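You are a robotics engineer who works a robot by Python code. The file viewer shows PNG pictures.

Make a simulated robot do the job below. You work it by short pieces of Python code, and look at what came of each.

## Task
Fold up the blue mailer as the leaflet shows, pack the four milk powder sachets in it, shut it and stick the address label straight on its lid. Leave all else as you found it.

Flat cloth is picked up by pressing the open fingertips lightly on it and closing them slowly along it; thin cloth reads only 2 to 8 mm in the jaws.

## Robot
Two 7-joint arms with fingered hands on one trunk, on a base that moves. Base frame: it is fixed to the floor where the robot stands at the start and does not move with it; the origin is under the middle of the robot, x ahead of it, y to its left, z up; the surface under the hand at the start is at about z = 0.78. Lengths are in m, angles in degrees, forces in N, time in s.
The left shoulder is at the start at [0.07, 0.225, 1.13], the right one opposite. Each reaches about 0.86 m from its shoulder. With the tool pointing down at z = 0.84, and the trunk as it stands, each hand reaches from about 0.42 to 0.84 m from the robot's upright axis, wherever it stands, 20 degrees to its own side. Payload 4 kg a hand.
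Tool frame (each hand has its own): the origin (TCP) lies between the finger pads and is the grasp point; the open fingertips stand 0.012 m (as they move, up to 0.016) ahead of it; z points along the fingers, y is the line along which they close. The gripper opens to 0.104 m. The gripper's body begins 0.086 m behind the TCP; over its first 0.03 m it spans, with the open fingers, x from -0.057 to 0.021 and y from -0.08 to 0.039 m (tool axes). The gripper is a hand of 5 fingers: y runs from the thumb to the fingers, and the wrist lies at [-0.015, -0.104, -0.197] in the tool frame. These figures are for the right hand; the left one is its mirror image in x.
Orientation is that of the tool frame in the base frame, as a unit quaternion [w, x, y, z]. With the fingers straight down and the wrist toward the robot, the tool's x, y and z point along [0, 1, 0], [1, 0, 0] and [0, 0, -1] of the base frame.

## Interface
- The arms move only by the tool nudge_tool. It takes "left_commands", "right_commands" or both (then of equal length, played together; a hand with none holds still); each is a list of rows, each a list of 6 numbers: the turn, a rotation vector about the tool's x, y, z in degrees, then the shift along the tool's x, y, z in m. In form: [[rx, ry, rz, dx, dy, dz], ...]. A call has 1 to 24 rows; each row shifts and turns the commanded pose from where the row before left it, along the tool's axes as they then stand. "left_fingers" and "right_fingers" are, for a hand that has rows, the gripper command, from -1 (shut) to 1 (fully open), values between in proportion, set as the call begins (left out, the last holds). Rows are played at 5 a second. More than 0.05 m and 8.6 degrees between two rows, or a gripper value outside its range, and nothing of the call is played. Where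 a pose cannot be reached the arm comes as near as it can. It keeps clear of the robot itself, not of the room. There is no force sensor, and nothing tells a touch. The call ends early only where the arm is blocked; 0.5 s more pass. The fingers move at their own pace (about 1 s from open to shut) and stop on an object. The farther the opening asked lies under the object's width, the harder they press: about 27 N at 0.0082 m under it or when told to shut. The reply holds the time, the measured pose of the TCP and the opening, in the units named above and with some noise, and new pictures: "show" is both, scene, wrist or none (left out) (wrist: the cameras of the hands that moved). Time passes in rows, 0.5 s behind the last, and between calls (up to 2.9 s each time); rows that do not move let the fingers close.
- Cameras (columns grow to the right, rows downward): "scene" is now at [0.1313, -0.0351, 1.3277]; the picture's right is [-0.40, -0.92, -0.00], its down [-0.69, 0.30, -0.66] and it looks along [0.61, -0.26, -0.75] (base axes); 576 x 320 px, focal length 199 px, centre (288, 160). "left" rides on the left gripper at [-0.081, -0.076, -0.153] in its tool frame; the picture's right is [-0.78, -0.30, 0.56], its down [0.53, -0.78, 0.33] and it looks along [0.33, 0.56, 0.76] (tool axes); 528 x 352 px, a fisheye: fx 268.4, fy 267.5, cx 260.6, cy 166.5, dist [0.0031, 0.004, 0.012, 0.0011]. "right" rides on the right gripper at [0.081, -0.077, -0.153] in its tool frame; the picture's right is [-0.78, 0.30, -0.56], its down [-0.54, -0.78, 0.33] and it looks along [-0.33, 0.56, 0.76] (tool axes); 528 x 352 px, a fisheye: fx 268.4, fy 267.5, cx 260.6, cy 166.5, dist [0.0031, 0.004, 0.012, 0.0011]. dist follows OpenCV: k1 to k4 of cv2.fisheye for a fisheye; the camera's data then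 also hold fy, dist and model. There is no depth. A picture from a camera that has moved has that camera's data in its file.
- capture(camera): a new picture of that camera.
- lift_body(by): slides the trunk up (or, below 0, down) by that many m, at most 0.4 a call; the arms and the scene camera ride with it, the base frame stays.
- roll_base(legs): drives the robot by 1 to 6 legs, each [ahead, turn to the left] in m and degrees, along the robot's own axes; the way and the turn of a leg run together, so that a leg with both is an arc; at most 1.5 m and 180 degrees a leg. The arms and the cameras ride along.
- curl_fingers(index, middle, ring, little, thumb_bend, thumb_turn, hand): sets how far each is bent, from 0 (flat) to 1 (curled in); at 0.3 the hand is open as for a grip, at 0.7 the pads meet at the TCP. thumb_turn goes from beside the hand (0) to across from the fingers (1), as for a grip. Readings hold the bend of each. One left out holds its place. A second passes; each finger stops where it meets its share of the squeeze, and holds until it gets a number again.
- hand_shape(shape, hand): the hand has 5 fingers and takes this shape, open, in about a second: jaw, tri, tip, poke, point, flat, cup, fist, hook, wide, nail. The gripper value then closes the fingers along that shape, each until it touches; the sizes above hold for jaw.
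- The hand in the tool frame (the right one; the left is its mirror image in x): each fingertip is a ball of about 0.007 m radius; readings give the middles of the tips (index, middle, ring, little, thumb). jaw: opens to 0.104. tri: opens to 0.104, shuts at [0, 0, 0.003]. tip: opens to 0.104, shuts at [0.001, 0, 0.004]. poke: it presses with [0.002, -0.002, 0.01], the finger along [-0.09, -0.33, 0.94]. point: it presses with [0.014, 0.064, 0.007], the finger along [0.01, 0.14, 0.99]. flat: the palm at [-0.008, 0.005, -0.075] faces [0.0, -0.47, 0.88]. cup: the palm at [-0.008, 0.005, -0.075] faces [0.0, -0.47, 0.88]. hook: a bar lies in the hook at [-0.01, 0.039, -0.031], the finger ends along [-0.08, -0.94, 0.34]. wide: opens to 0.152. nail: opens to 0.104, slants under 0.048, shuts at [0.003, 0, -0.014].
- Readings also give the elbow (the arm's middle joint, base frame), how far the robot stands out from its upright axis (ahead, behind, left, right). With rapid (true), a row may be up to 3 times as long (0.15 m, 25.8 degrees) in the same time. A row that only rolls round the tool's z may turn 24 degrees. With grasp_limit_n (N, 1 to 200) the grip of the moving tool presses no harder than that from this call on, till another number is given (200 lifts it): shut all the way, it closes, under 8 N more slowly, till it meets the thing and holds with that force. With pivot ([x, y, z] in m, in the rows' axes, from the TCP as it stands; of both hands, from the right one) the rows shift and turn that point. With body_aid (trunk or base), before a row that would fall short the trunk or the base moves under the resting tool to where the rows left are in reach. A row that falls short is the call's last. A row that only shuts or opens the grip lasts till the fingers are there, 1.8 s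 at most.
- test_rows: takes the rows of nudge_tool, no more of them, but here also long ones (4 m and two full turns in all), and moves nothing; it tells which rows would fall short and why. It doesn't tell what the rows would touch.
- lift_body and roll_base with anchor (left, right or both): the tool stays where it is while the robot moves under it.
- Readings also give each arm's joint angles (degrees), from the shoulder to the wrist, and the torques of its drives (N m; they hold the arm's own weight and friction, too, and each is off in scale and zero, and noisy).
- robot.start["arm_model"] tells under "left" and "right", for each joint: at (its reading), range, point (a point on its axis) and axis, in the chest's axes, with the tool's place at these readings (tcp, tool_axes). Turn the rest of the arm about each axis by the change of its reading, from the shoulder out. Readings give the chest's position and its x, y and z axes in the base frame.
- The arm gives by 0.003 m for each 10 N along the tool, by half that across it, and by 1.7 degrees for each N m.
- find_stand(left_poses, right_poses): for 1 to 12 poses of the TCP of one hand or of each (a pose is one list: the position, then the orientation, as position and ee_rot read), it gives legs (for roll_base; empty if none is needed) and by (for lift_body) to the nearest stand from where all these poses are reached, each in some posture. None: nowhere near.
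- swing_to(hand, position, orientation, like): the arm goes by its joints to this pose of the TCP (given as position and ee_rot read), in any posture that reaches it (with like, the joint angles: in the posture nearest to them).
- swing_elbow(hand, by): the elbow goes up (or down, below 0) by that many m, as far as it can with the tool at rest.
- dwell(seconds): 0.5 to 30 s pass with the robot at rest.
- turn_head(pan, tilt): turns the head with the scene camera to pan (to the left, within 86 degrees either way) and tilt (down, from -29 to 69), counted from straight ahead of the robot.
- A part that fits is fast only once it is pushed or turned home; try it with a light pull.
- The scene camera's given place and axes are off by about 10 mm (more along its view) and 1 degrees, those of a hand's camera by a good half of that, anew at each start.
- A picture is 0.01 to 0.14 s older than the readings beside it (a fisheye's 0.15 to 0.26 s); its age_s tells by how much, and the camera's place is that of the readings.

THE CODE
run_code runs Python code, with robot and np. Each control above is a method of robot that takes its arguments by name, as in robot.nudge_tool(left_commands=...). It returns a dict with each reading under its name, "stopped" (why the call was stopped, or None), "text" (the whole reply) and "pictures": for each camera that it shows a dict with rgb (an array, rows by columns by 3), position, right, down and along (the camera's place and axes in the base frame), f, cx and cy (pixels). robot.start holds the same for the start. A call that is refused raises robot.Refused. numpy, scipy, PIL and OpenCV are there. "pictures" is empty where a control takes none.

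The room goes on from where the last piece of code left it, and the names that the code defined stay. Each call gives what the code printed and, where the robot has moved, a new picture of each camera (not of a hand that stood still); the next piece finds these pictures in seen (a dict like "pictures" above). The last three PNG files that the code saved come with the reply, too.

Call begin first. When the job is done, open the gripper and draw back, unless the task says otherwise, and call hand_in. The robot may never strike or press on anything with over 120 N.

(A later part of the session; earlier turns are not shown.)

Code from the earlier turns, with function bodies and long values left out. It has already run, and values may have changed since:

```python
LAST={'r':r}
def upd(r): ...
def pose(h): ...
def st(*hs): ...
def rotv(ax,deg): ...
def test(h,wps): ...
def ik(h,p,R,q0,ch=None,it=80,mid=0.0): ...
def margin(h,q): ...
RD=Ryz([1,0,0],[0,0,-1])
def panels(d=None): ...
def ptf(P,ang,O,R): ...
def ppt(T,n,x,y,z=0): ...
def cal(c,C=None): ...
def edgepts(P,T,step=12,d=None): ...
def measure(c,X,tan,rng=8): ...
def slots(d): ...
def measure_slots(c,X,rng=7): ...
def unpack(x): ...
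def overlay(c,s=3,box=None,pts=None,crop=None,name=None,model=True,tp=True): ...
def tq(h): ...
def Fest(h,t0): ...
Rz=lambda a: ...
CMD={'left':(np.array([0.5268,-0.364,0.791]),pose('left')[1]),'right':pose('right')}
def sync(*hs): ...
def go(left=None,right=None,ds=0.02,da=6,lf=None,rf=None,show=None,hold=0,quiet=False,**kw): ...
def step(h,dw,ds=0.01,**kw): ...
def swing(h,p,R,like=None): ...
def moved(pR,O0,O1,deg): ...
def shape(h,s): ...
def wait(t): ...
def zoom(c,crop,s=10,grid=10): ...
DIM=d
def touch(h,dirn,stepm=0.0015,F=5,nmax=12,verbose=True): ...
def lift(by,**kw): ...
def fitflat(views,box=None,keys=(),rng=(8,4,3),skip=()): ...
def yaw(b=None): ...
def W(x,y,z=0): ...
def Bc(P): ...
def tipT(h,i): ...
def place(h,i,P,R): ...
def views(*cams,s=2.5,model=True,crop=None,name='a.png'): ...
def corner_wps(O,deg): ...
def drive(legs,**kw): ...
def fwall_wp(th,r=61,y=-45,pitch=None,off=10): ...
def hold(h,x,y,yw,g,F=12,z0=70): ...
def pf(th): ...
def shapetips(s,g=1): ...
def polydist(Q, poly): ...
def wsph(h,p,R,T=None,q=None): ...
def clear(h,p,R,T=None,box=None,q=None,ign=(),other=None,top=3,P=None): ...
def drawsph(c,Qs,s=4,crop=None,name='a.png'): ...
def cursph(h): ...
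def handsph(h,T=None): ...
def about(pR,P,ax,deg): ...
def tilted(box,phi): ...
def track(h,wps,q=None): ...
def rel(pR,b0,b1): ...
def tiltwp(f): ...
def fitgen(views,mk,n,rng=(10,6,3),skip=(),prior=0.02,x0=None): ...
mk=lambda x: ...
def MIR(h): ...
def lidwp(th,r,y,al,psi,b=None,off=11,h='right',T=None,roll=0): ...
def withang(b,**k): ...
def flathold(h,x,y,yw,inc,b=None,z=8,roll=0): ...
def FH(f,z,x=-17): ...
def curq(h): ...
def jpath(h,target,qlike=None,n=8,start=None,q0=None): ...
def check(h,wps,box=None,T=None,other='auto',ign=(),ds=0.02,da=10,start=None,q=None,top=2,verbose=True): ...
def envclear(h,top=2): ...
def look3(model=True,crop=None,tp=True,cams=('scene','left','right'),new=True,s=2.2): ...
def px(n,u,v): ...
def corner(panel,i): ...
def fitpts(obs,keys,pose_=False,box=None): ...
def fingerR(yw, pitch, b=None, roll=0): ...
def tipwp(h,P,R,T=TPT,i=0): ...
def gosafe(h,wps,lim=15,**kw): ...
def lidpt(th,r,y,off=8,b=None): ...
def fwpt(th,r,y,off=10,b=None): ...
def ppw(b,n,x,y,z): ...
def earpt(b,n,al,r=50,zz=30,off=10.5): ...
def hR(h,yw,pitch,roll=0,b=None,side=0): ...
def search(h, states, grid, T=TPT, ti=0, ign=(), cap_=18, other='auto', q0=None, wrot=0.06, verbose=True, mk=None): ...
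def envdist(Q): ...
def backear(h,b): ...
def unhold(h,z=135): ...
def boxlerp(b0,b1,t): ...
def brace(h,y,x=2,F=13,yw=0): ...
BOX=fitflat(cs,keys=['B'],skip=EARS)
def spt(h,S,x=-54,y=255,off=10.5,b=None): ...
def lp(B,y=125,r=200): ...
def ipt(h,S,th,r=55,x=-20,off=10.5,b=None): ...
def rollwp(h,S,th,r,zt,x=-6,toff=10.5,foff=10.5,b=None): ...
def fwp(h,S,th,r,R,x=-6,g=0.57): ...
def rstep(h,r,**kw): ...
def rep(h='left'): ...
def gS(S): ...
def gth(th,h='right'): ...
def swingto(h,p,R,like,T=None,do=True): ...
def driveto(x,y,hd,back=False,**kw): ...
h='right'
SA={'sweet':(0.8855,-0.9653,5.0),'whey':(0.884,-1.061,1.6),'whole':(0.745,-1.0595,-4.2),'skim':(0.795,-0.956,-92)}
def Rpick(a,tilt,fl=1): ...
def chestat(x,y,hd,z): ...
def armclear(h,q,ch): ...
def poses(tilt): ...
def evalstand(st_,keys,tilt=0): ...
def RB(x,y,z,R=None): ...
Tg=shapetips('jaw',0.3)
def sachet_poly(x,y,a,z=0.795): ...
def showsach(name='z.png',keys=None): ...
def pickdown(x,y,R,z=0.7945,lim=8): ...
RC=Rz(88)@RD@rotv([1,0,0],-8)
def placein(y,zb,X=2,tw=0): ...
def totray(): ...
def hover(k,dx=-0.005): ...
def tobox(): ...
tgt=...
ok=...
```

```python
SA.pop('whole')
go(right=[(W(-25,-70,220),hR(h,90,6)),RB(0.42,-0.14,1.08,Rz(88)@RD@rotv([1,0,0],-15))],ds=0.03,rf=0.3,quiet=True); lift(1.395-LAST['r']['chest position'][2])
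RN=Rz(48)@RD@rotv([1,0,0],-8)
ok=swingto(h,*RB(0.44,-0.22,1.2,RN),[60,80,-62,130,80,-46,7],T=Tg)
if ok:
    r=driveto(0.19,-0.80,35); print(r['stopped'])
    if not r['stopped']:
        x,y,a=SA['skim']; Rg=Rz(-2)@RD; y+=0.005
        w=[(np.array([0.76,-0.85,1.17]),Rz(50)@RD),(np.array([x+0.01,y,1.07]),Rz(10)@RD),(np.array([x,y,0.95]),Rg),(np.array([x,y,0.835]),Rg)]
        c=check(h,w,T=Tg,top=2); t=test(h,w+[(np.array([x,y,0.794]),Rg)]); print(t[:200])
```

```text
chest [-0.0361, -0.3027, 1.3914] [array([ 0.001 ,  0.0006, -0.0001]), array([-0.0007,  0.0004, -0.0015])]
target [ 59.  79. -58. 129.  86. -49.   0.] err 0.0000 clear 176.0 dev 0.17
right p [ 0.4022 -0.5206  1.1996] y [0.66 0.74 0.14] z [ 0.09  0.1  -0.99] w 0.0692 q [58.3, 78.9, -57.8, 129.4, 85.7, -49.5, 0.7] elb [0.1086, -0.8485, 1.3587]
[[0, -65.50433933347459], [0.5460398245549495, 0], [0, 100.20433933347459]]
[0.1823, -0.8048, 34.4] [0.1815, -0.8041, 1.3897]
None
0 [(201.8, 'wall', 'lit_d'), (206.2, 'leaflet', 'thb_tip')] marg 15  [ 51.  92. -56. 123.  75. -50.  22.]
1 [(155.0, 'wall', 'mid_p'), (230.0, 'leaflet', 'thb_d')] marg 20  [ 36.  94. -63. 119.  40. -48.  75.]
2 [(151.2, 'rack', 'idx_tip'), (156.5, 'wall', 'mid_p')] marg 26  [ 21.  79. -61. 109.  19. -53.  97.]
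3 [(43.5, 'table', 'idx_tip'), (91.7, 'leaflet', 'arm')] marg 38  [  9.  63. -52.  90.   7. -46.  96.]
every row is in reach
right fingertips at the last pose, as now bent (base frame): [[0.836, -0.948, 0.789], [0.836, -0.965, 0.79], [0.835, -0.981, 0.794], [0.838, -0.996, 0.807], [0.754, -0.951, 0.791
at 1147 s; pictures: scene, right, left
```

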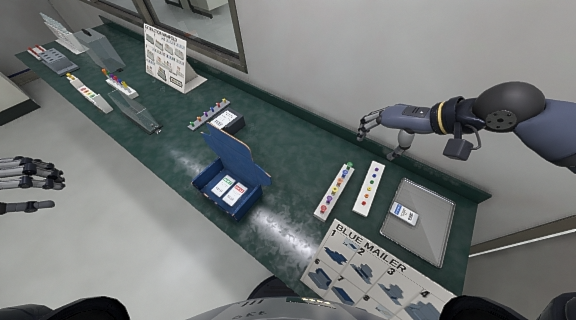

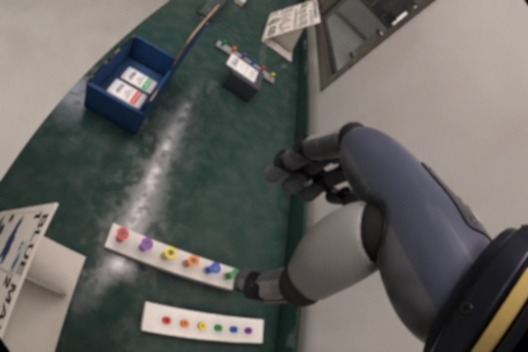

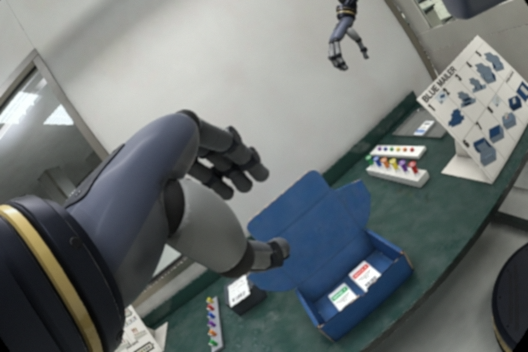

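```python
wsk=w; gosafe(h,w,ds=0.025,lim=25); wait(0.5); print(curq(h)); c=showsach()
```

```text
right [ 0.7607 -0.8521  1.1687] err [ 0.7 -2.1 -1.3] marg 20 [(202, 'wall', 'lit_tip'), (243, 'leaflet', 'thb_tip'), (291, 'rack', 'idx_tip')]
right [ 0.8053 -0.9521  1.0705] err [ 0.3 -1.1  0.5] marg 25 [(154, 'wall', 'mid_p'), (231, 'rack', 'idx_tip'), (233, 'leaflet', 'thb_d')]
right [ 0.7935 -0.9536  0.951 ] err [-1.5 -2.6  1. ] marg 35 [(153, 'rack', 'idx_tip'), (159, 'table', 'idx_tip'), (162, 'leaflet', 'arm')]
right [ 0.7964 -0.9533  0.8348] err [ 1.4 -2.3 -0.2] marg 54 [(43, 'table', 'idx_tip'), (112, 'leaflet', 'arm'), (119, 'rack', 'cam')]
[ 31.3  66.7 -84.   89.8   6.2 -44.5 111.6]
at 1154 s; pictures: scene, right, z.png
```

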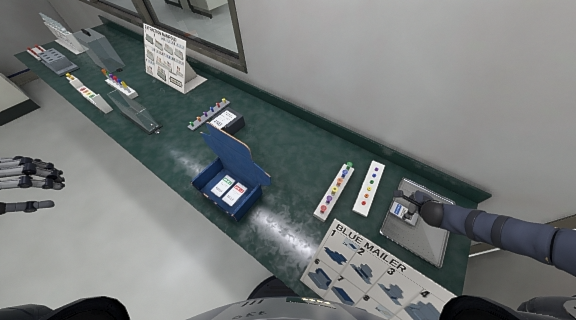

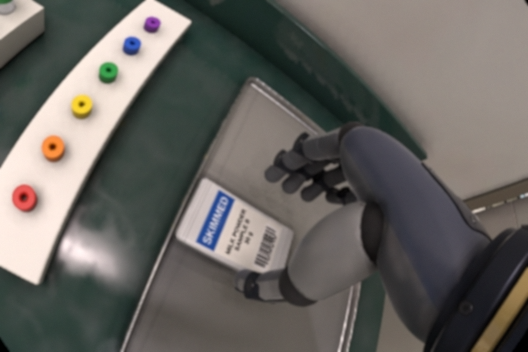

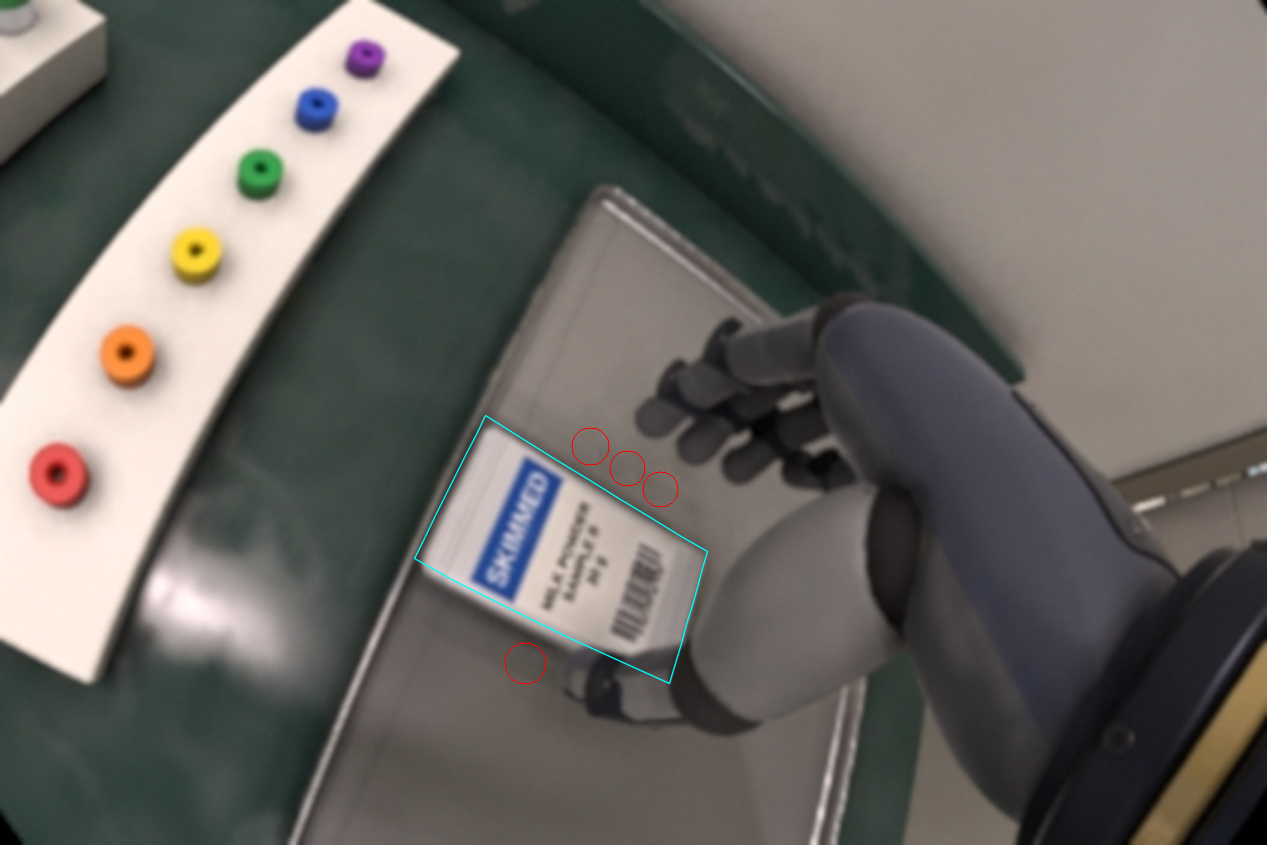

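```python
pickdown(x-0.002,y,Rg,z=0.795); showsach()
ok=False
if 0.045<LAST['r']['right_width']<0.058:
    w=wsk[-2::-1]+[RB(0.44,-0.20,1.19,RN)]
    t=test(h,w); print(t[:60])
    if 'every' in t:
        go(right=w,ds=0.02,da=5,quiet=True); print('w',LAST['r']['right_width'],envclear(h))
        r=driveto(-0.03,-0.30,0,back=True); print(r['stopped'],'w',r['right_width'])
        if not r['stopped']:
            lift(1.275-LAST['r']['chest position'][2]); ok=placein(39,23); print(curq(h))
            cs=look3(cams=('right',),tp=False,model=False)
```

```text
down [ 0.7944 -0.9511  0.7959] [ 3.1  0.6 -1.5] [0.7914 0.7927 0.7966 0.8091 0.7921]
shut w 0.0497 [ 0.7941 -0.9506  0.7961] [1.1 0.3 2.4]
up w 0.0495
every row is in reach
right fingertips at the last pose, as 
w 0.0486 [(187, 'leaflet', 'thb_tip'), (310, 'rack', 'thb_tip')]
[[0, -101.5901987617928], [-0.5476260859382065, 0], [0, 67.19019876179283]]
[-0.0304, -0.3049, -0.9] [-0.0311, -0.3075, 1.3898]
None w 0.0489
chest [-0.0299, -0.3086, 1.2771] [array([ 0.0015, -0.0016,  0.0011]), array([ 0.0003, -0.0008,  0.0004])]
0 [(45.8, 'T', 'palm'), (48.9, 'L', 'lit_p'), (75.9, 'Dr', 'lit_tip')] marg 15  [ 59.  26. -69.  96.  84. -62. -32.]
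1 [(27.7, 'L', 'palm'), (28.4, 'T', 'palm'), (41.9, 'Il', 'idx_tip')] marg 41  [ 56.  18. -72.  83.  78. -61. -36.]
2 [(5.7, 'Il', 'mid_p'), (9.3, 'Ml', 'mid_p'), (13.4, 'EBl', 'mid_p')] marg 37  [ 48.  14. -70.  72.  76. -56. -47.]
every row is in reach
right fingertips at the last pose, as 
down [ 3.3 38.7 24.5] [ 0.1 -0.3  1.5] w 0.0489
[ 59.3  19.6 -75.9  85.2  81.3 -58.2 -34.5]
at 1189 s; pictures: scene, right, left, z.png, a.png
```

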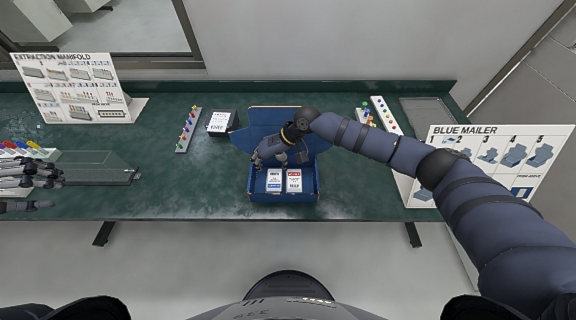

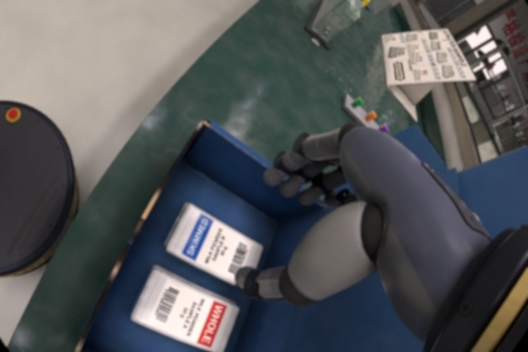

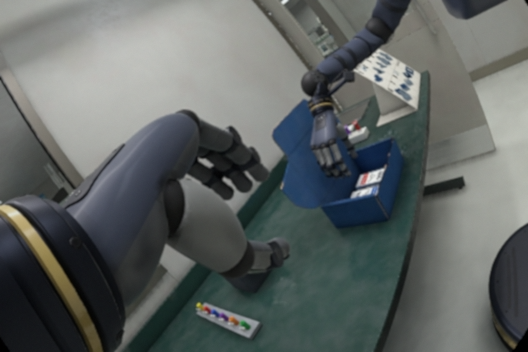

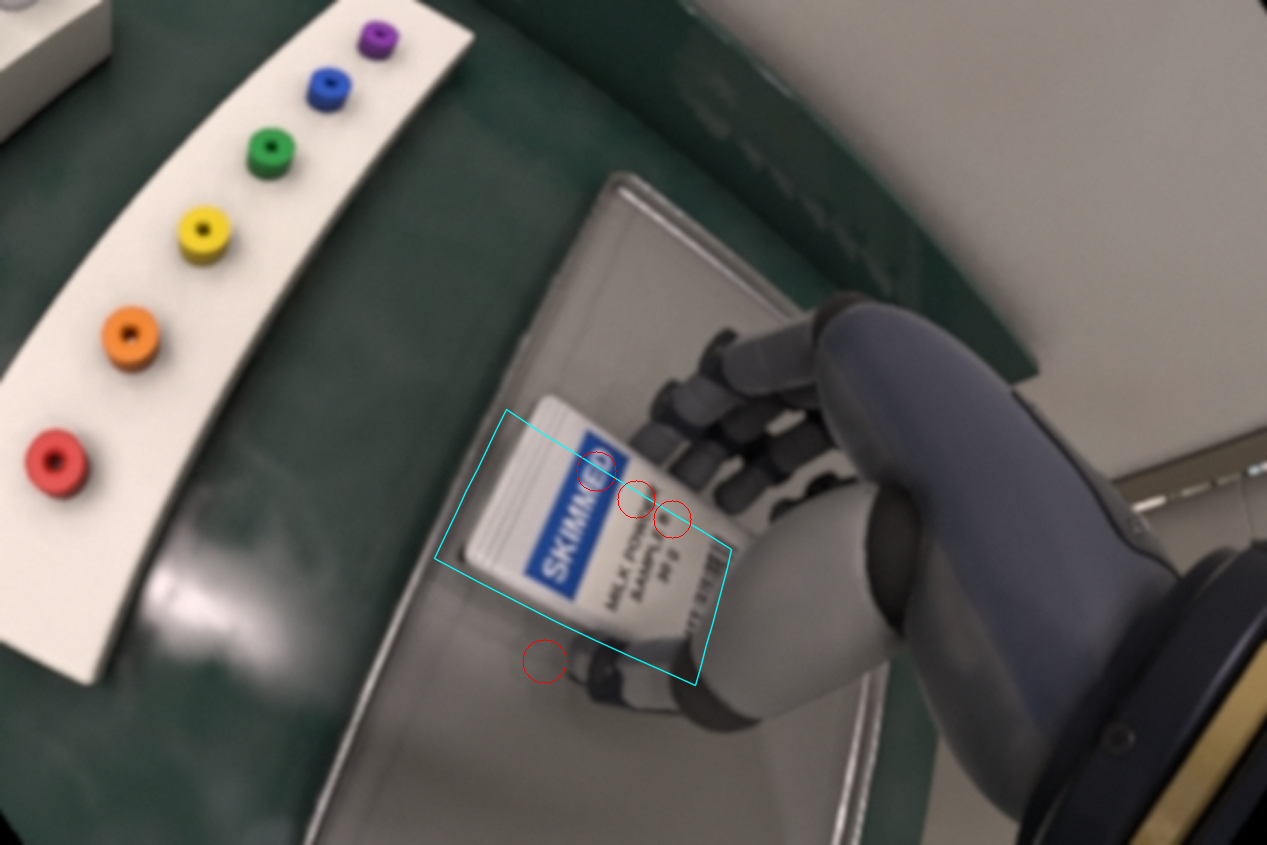

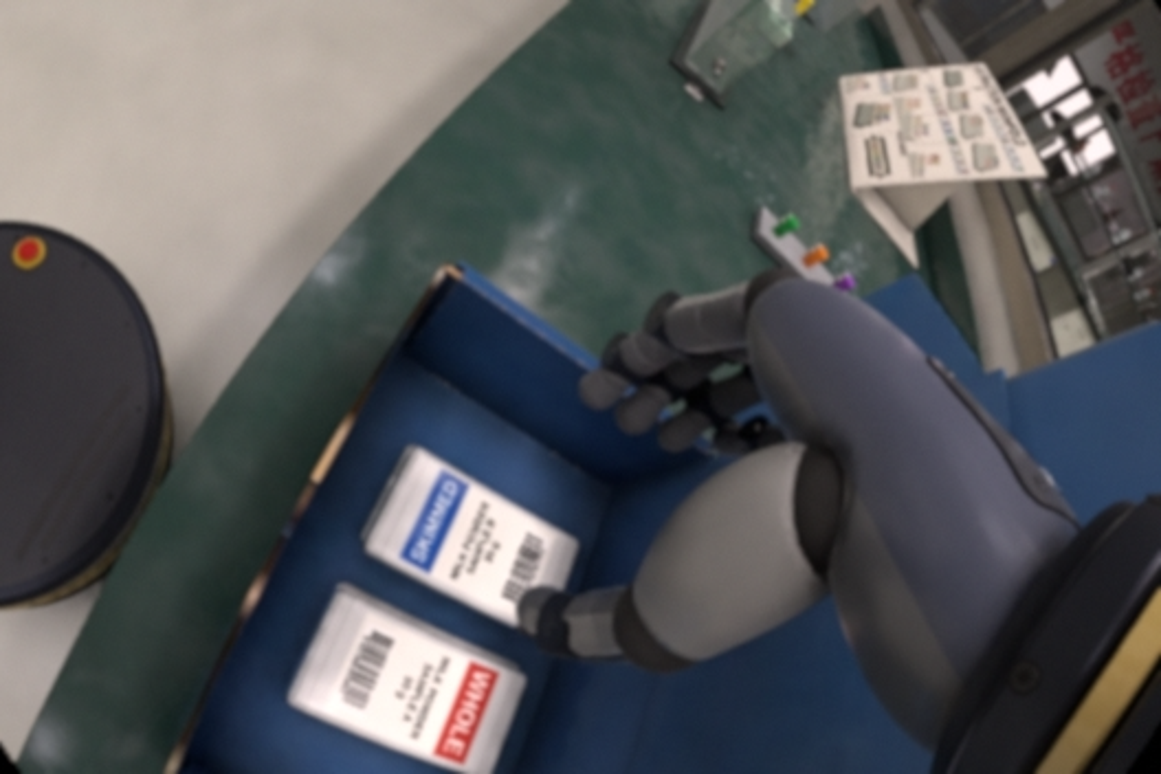

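```python
w=[(W(-30,0,200),hR(h,70,5)),(W(-50,-90,260),hR(h,45,10))]
check(h,w,T=Tg); print(test(h,w)[:60]); go(right=w,ds=0.03,rf=0.0)
wl=[(np.array([0.33,0.05,1.05]),Rz(-75)@RD@rotv([1,0,0],-30))]; check('left',wl,T=shapetips('jaw',-0.1)); go(left=wl,ds=0.03); shape('left','point')
cs=views('scene','left','right'); look3(new=False,tp=False); st()
```

```text
0 [(35.0, 'L', 'palm'), (35.0, 'T', 'palm')] marg 34  [ 57.  33. -69. 110.  65. -58.  -1.]
1 [(53.5, 'T', 'lit_d'), (53.9, 'L', 'lit_tip')] marg 12  [ 54.  51. -62. 132.  50. -62.  30.]
every row is in reach
right fingertips at the last pose, as 
right at [ 0.4158 -0.3918  1.044 ] err mm [ 0.8 -1.8  0.6] deg 0.5 w 0.0517 marg 12
0 [(242.9, 'Dl', 'rng_tip'), (244.3, 'table', 'thb_tip')] marg 31  [ 53. 101. -79. 105. -14.  62.  72.]
left at [0.33   0.051  1.0499] err mm [ 0.   1.  -0.1] deg 0.3 w 0.0461 marg 35
left p [0.331  0.0504 1.0501] y [ 0.22 -0.84  0.5 ] z [ 0.13 -0.48 -0.87] w 0.0 q [93.6, 101.4, -112.4, 104.8, -23.3, 65.0, 80.0] elb [0.0014, 0.2436, 1.2671]
right p [ 0.4151 -0.392   1.0429] y [0.7  0.69 0.17] z [ 0.12  0.12 -0.98] w 0.0517 q [54.3, 51.2, -62.3, 131.7, 49.9, -61.6, 31.1] elb [0.2186, -0.7806, 1.156]
at 1195 s; pictures: scene, right, left, a.png, b.png, c.png
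```

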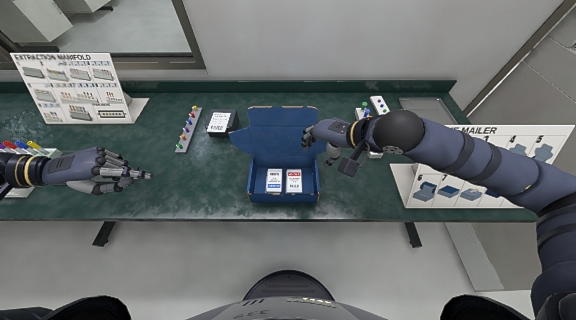

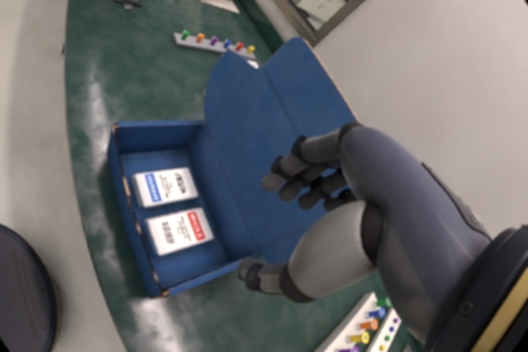

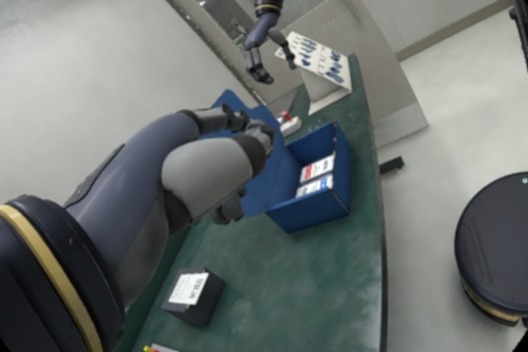

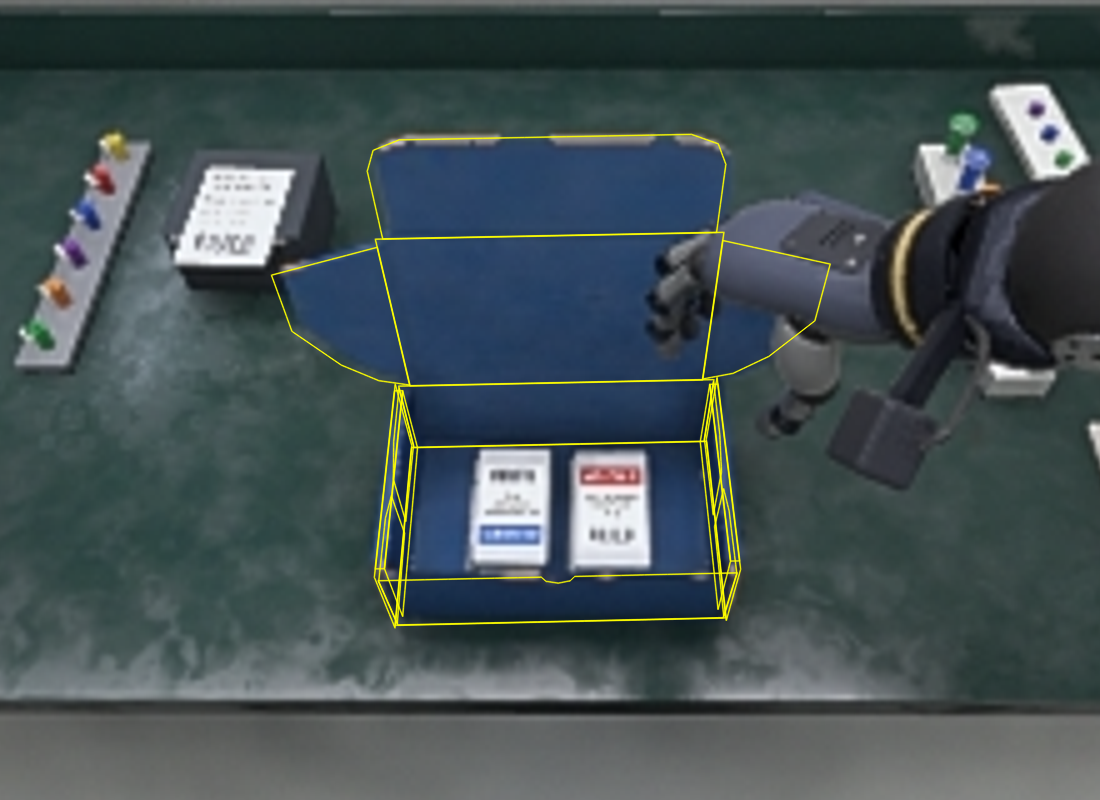

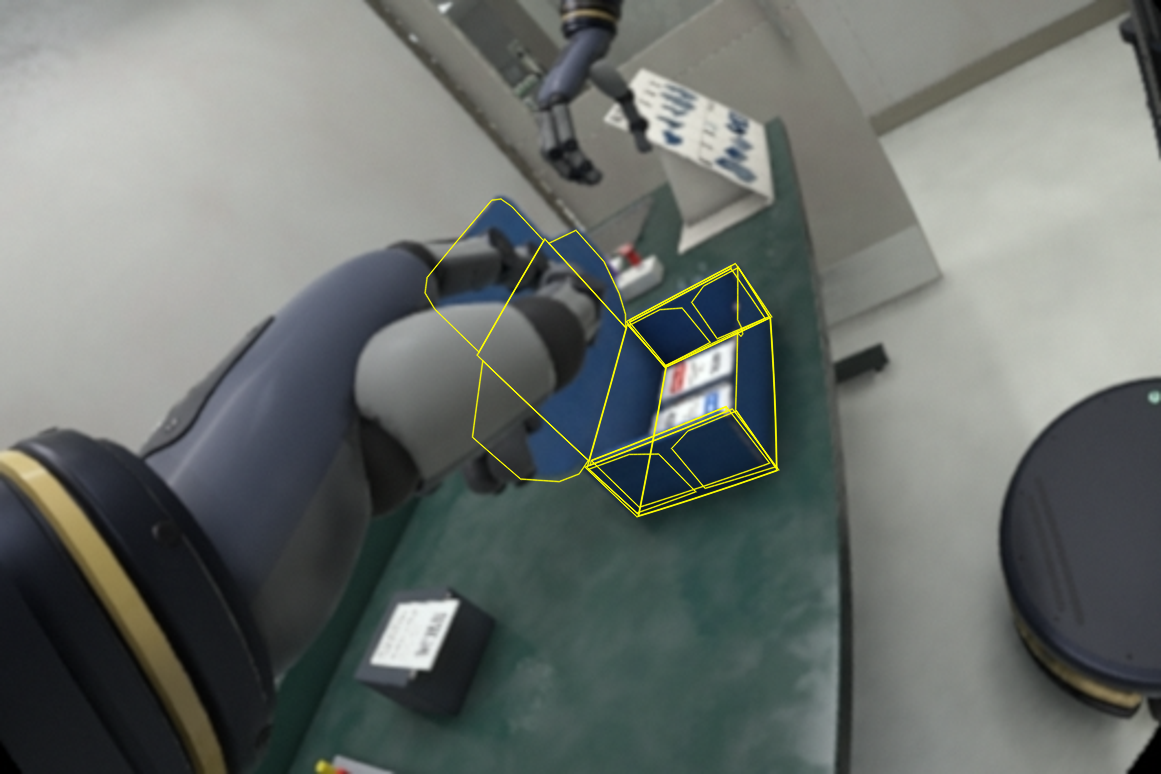

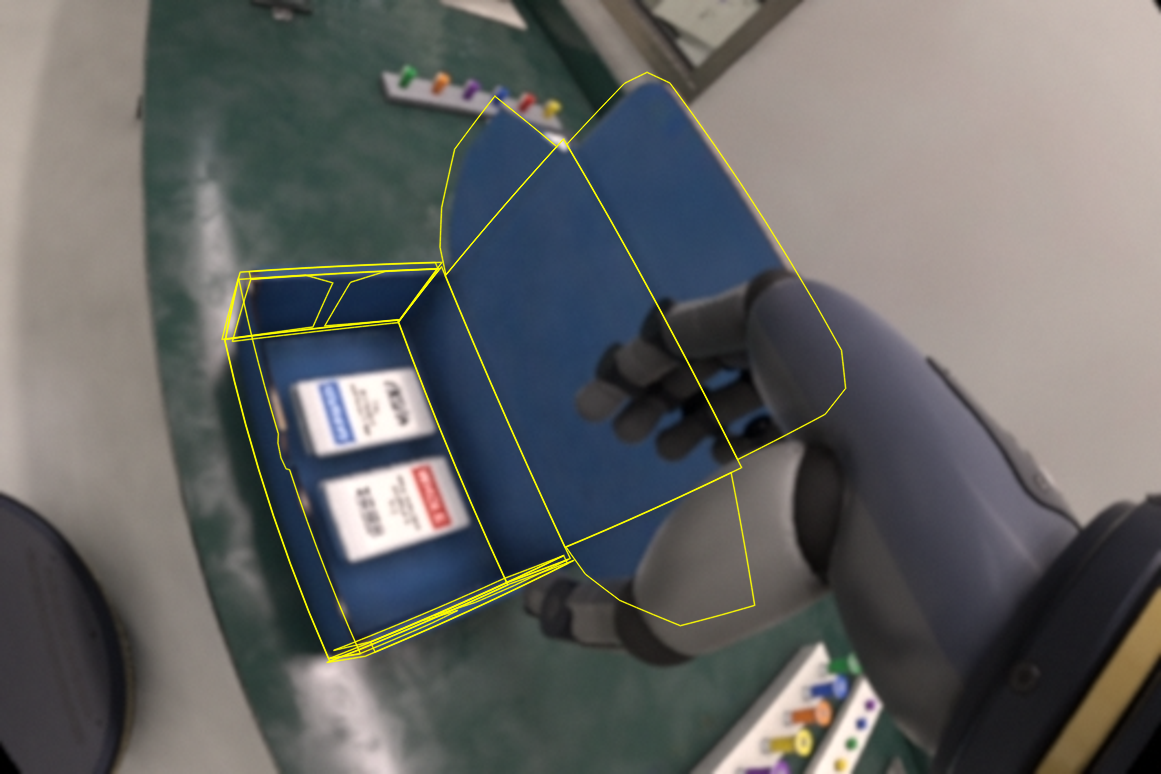

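```python
BOX['ang'].update(Dl=-4,B=88.5); BOX['O']=BOX['O']+[0,-0.002,0]
XB=76.5+DIM['Hb']; XL=XB+DIM['Ld']
def dpt(h,D,r=57,hh=100,b=None):
    s=1 if h=='left' else -1; n='D'+h[0]; bb=withang(b or BOX,**{n:D}); return ppw(bb,n,XB+hh,s*(109.5+r),-10.5),bb
def tuckhold(h,y,r=30):
    return (ppw(BOX,'T',XL+r,y,-1.5)+[0,0,0.004],hR(h,5,0))
DK=[(-18,100,12),(-4,100,12),(20,98,15),(45,95,20),(70,90,25),(95,88,28),(115,88,30),(133,88,30)]
def dplan(h):
    s=1 if h=='left' else -1
    S=[dpt(h,k[0]) for k in DK]; return [tipwp(h,p,hR(h,k[1],k[2])) for (p,b),k in zip(S,DK)],[withang(BOX,**{'D'+h[0]:max(k[0],-4)}) for k in DK]
for stand in [(-0.03,-0.305,0,1.33),(0.04,-0.305,0,1.36),(0.06,-0.305,0,1.40)]:
    ch=chestat(*stand); print('==',stand)
    for hh,oh,s in (('left','right',1),('right','left',-1)):
        w=tuckhold(oh,s*75); q,e=ik(oh,*w,[60,50,-80,120,30,-70,80],ch,it=80,mid=0.15); print(oh,'hold',q.round(0),round(e,4),round(margin(oh,q)))
        sw,bs=dplan(hh); q=np.array([70,60,-90,80,-40,60,90.]); o=[]
        for w in sw[::2]+sw[-1:]:
            q,e=ik(hh,*w,q,ch,it=60,mid=0.15); o.append((round(e,3),round(q[3]),round(q[5]),round(margin(hh,q)),round(armclear(hh,q,ch))))
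        print(hh,o)
```

```text
== (-0.03, -0.305, 0, 1.33)
right hold [ 75.   7. -86.  84.  39. -80.  75.] 0.0 30
left [(np.float64(0.006), 13, 89, 11, 716), (np.float64(0.0), 40, 80, 35, 762), (np.float64(0.0), 62, 66, 49, 758), (np.float64(0.0), 66, 61, 54, 723), (np.float64(0.0), 65, 60, 55, 706)]
left hold [ 75.   8. -86.  85.  39. -80.  75.] 0.0 31
right [(np.float64(0.005), 12, 89, 10, 97), (np.float64(0.0), 41, 80, 35, 61), (np.float64(0.0), 62, 66, 49, 20), (np.float64(0.0), 66, 60, 55, 46), (np.float64(0.0), 65, 59, 56, 56)]
== (0.04, -0.305, 0, 1.36)
right hold [ 71.   9. -90.  97.  34. -86.  85.] 0.0 29
left [(np.float64(0.0), 51, 73, 42, 754), (np.float64(0.0), 64, 69, 46, 764), (np.float64(0.0), 77, 58, 57, 758), (np.float64(0.0), 79, 53, 62, 723), (np.float64(0.0), 79, 52, 63, 706)]
left hold [ 71.  10. -90.  98.  34. -86.  85.] 0.0 29
right [(np.float64(0.0), 52, 73, 42, 86), (np.float64(0.0), 64, 69, 46, 60), (np.float64(0.0), 77, 58, 57, 20), (np.float64(0.0), 80, 53, 62, 42), (np.float64(0.0), 79, 52, 63, 52)]
== (0.06, -0.305, 0, 1.4)
right hold [ 62.   9. -88.  98.  26. -87.  84.] 0.0 28
left [(np.float64(0.0), 51, 70, 45, 754), (np.float64(0.0), 63, 67, 48, 764), (np.float64(0.0), 74, 57, 58, 758), (np.float64(0.0), 76, 53, 62, 723), (np.float64(0.0), 76, 52, 63, 706)]
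left hold [ 62.  10. -88.  99.  26. -87.  84.] 0.0 28
right [(np.float64(0.0), 52, 70, 45, 92), (np.float64(0.0), 63, 66, 49, 64), (np.float64(0.0), 75, 57, 58, 20), (np.float64(0.0), 77, 52, 63, 43), (np.float64(0.0), 76, 52, 63, 53)]
at 1195 s; pictures: none, as the robot has not moved
```

```python
lift(0.085)
go(right=[(W(-40,-40,350),hR(h,25,5))],ds=0.03,quiet=True)
r=drive([[0.07,0]],anchor='right'); print(r['stopped']); 
wt=tuckhold('right',76); Tp=shapetips('jaw',-0.2)
w=[(wt[0]+[0,0,0.085],wt[1]),wt]
c=check('right',w,T=Tp,top=3); t=test('right',w); print(t[:200])
if 'every' in t and c>3:
    go(right=w[:1],ds=0.025,rf=-0.2,hold=1); sync('right'); go(right=w[:1],ds=0.025,hold=1,quiet=True)
look3(cams=('scene','right'))
```

```text
chest [-0.0304, -0.3074, 1.3613] [array([ 0.0006,  0.0013, -0.0005]), array([-0.0002, -0.0017, -0.0012])]
[0.0392, -0.3112, -1.0] [0.0377, -0.3084, 1.3603]
None
0 [(32.0, 'T', 'mid_tip'), (108.0, 'L', 'idx_tip'), (119.9, 'Dl', 'idx_tip')] marg 7  [ 90.   7. -95.  99.  52. -84.  90.]
1 [(17.3, 'T', 'idx_tip'), (32.5, 'L', 'idx_tip'), (44.5, 'Dl', 'idx_tip')] marg 30  [ 76.   7. -95.  96.  38. -82.  89.]
every row is in reach
right fingertips at the last pose, as now bent (base frame): [[0.582, -0.218, 1.044], [0.584, -0.235, 1.044], [0.586, -0.252, 1.047], [0.59, -0.266, 1.061], [0.516, -0.23, 1.045]
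right at [ 0.5502 -0.2278  1.1325] err mm [ 0.4 -1.8 -0.3] deg 0.4 w 0.0423 marg 15
at 1203 s; pictures: scene, right, left, a.png, b.png
```

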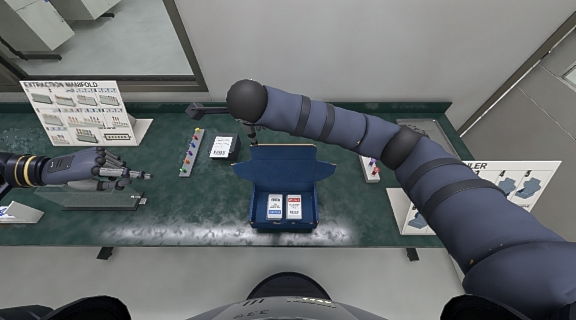

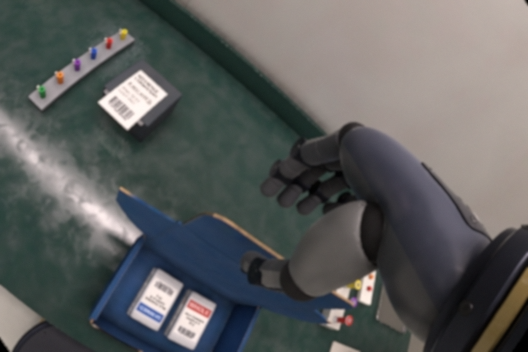

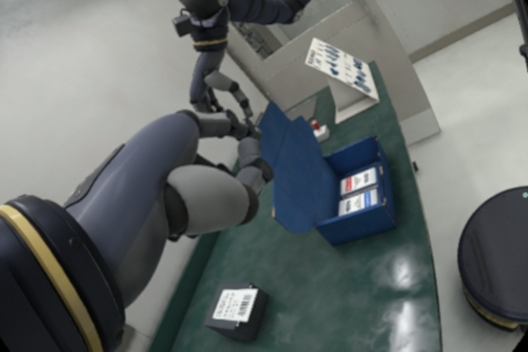

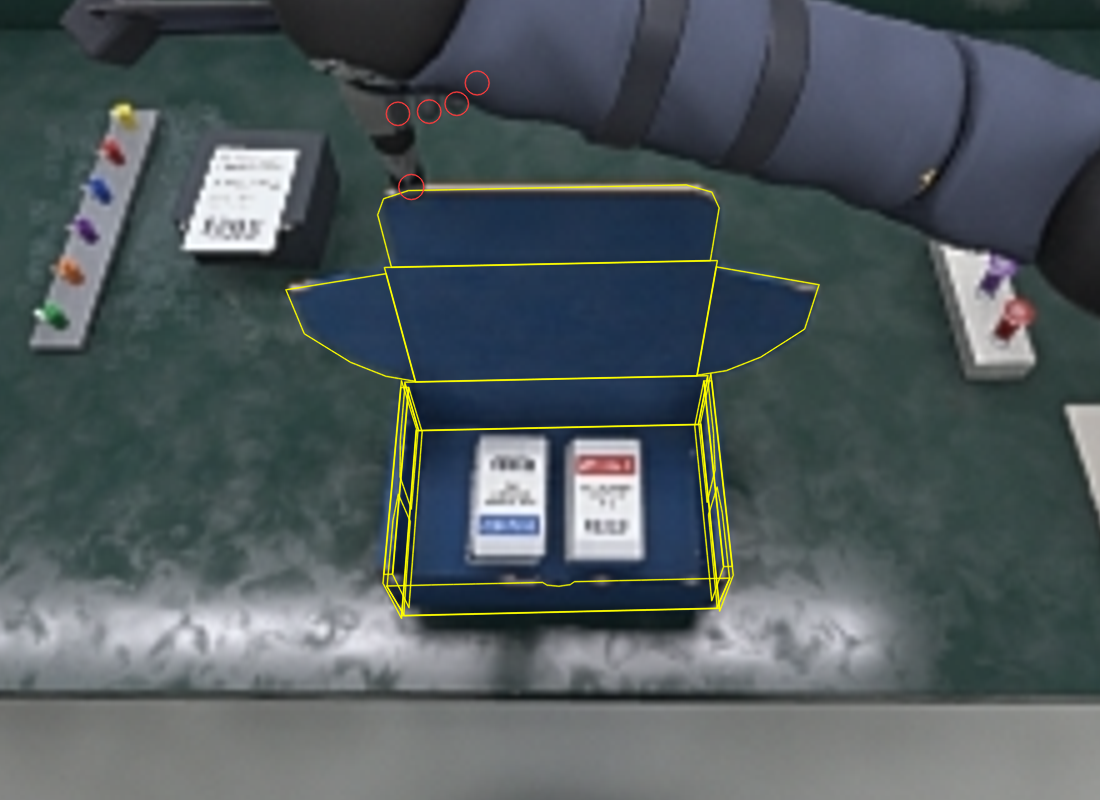

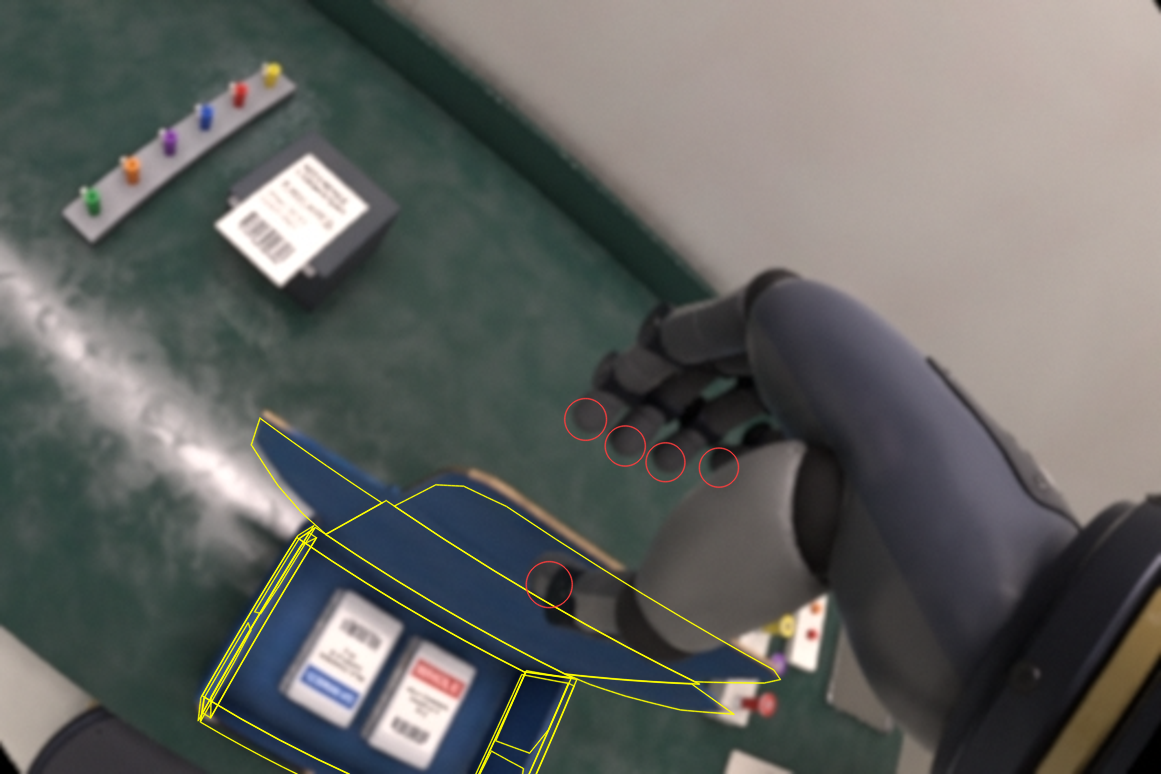

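```python
BOX['ang']['B']=88.0; wt=tuckhold('right',76)
go(right=[wt],ds=0.015,hold=2); t0R=tq('right')
go(right=[(None,None)],rf=-1,hold=4,grasp_limit_n=24,quiet=True); print(LAST['r']['right_width'],Fest('right',t0R).round(1))
touch('right',[0,0,-1],0.0015,F=5,nmax=4); print(Fest('right',t0R).round(1))
sw,bs=dplan('left'); app=[tipwp('left',W(60,260,215),hR('left',90,20)),tipwp('left',W(108,215,190),hR('left',100,12))]
c=check('left',app+sw[:1],top=3); c2=check('left',sw[1:],box=bs[1:],ign=[('idx_tip','Dl')],top=3,q=track('left',app)[-1][0]); t=test('left',app+sw); print(t[:200])
```

```text
right at [ 0.5528 -0.2243  1.0479] err mm [0.7 1.7 0.2] deg 0.5 w 0.0423 marg 24
0.0004 [-0.5 -0.3  0.4]
  [ 0.554  -0.2261  1.0486] lag 2.4 [-0.4 -1.2  3.1] tipz [1.0437 1.0461 1.0488 1.0609 1.0463]
  [ 0.5535 -0.2261  1.0485] lag 3.8 [ 0.5 -0.8  4.2] tipz [1.0436 1.046  1.0487 1.0608 1.0462]
  [ 0.5538 -0.226   1.0484] lag 5.2 [-0.5 -1.8  7.3] tipz [1.0437 1.0459 1.0487 1.0608 1.046 ]
[-0.9 -2.1  7.7]
0 [(76.3, 'Dl', 'idx_tip'), (128.0, 'other', 'idx_d'), (144.2, 'L', 'idx_tip')] marg 41  [ 53.  58. -75.  63. -39.  74.  72.]
1 [(28.8, 'Dl', 'idx_tip'), (99.4, 'L', 'idx_tip'), (108.0, 'T', 'idx_d')] marg 35  [ 62.  41. -79.  46. -50.  80.  72.]
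2 [(11.3, 'Dl', 'idx_tip'), (48.3, 'L', 'idx_tip'), (61.4, 'T', 'idx_d')] marg 37  [ 61.  38. -79.  50. -52.  75.  77.]
0 [(-0.1, 'Dl', 'idx_d'), (48.9, 'L', 'idx_tip'), (62.3, 'T', 'idx_d')] marg 45  [ 65.  42. -91.  55. -43.  70.  74.]
1 [(1.3, 'Dl', 'idx_d'), (49.7, 'L', 'idx_tip'), (63.7, 'T', 'idx_d')] marg 48  [ 61.  47. -86.  63. -43.  67.  76.]
2 [(3.6, 'Dl', 'idx_d'), (49.8, 'L', 'idx_tip'), (63.8, 'T', 'idx_d')] marg 51  [ 54.  51. -82.  69. -40.  64.  75.]
3 [(5.9, 'Dl', 'idx_d'), (50.1, 'L', 'idx_tip'), (62.6, 'T', 'idx_d')] marg 58  [ 47.  54. -77.  76. -37.  57.  74.]
4 [(7.1, 'Dl', 'idx_d'), (50.3, 'L', 'idx_tip'), (58.6, 'T', 'idx_d')] marg 62  [ 43.  54. -75.  80. -35.  53.  74.]
5 [(6.8, 'Dl', 'idx_d'), (35.2, 'L', 'rng_p'), (49.4, 'T', 'rng_p')] marg 63  [ 42.  51. -73.  79. -35.  52.  74.]
6 [(5.1, 'Dl', 'idx_d'), (17.0, 'L', 'rng_p'), (33.3, 'T', 'rng_p')] marg 64  [ 42.  49. -73.  78. -37.  51.  75.]
every row is in reach
left fingertips at the last pose, as now bent (base frame): [[0.499, -0.224, 0.966], [0.52, -0.134, 0.981], [0.535, -0.128, 0.984], [0.547, -0.125, 0.988], [0.493, -0.183, 0.974]
at 1208 s; pictures: scene, right
```

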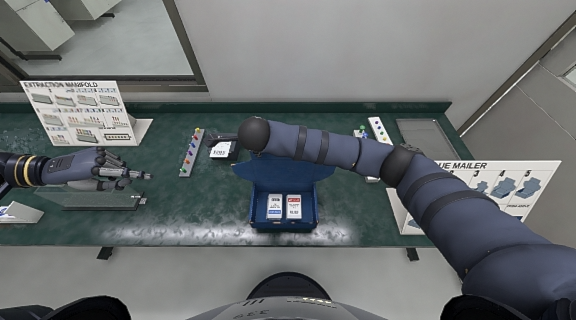

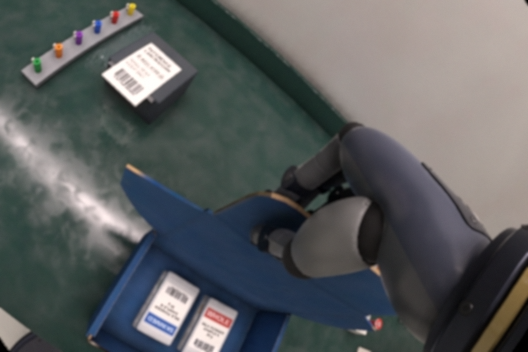

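```python
if gosafe('left',app+sw[:1],ds=0.02,lim=25):
    go(left=sw[1:3],ds=0.005); print(Fest('right',t0R).round(1)); BOX['ang']['Dl']=18
look3(cams=('scene','right'))
```

```text
left [0.5391 0.0152 0.9772] err [-0.2 -1.5 -0.1] marg 28 [(178, 'disp', 'rng_p'), (204, 'tank', 'wrist'), (212, 'table', 'idx_tip')]
left [ 0.5984 -0.0286  0.9619] err [0.7 0.7 1.2] marg 28 [(134, 'disp', 'rng_p'), (188, 'table', 'idx_tip'), (212, 'strip', 'thb_p')]
left [ 0.6009 -0.0845  0.9492] err [ 0.8 -0.7 -1.5] marg 25 [(124, 'disp', 'rng_p'), (175, 'table', 'idx_tip'), (236, 'strip', 'thb_p')]
left at [ 0.5613 -0.0776  0.9487] err mm [ 0.5 -0.  -0.1] deg 0.3 w 0.0961 marg 25
[-1.4 -0.4  8.1]
at 1216 s; pictures: scene, left, a.png, b.png
```

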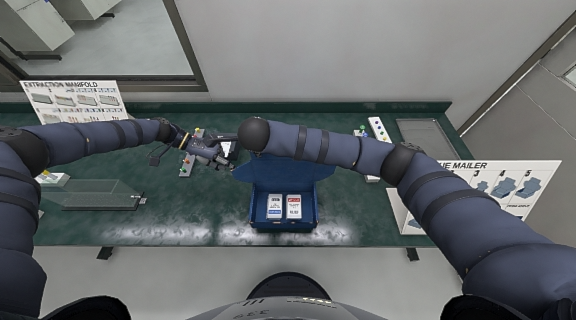

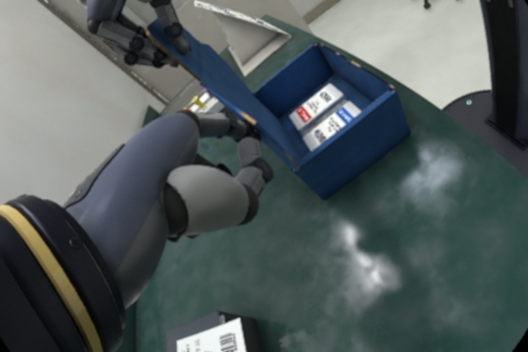

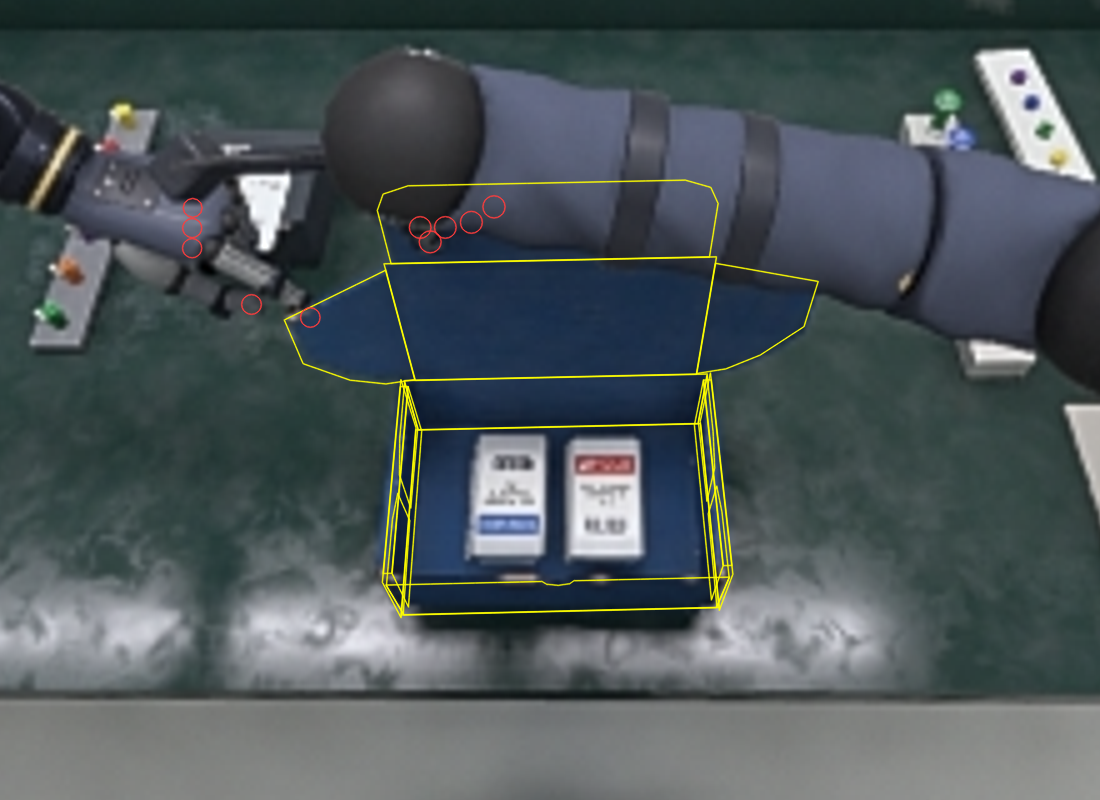

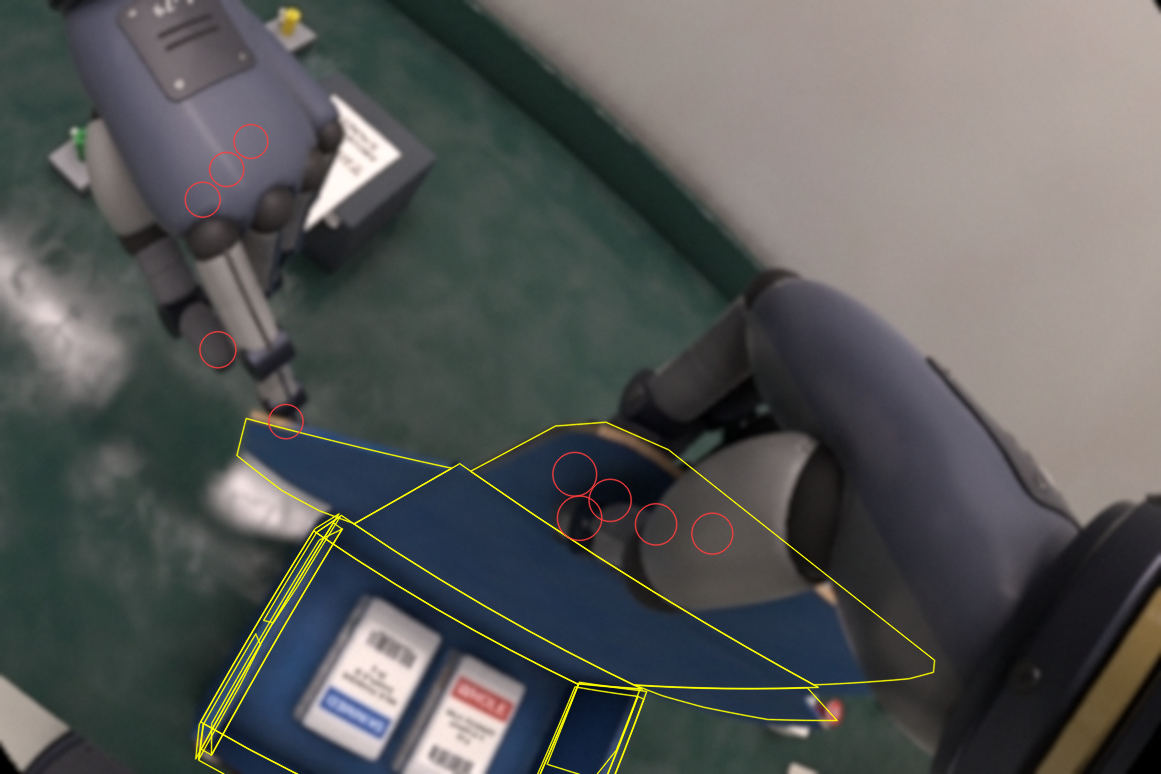

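```python
for w in sw[3:6]:
    go(left=[w],ds=0.008,quiet=True); print(Fest('right',t0R).round(1),((pose('left')[0]-CMD['left'][0])*1000).round(1))
go(left=sw[6:],ds=0.008,hold=7); print(Fest('right',t0R).round(1))
go(left=[sw[6],sw[5],sw[4],tipwp('left',dpt('left',55,r=70)[0],sw[4][1])],ds=0.012)
BOX['ang']['Dl']=95
cs=look3(cams=('scene','right','left'))
```

```text
[-1.5 -0.7  8.1] [0.5 1.9 1.2]
[-1.3 -1.2  8.5] [0.2 1.  0.7]
[-1.  -1.1  8.4] [0.1 1.1 0.7]
left at [ 0.5126 -0.166   0.9337] err mm [ 1.2  3.  -1.4] deg 0.3 w 0.0962 marg 35
[ 0.5 -0.3  7.1]
left at [ 0.5107 -0.0881  0.9376] err mm [-0.1 -1.  -2.4] deg 0.2 w 0.0962 marg 31
at 1225 s; pictures: scene, left, a.png, b.png, c.png
```

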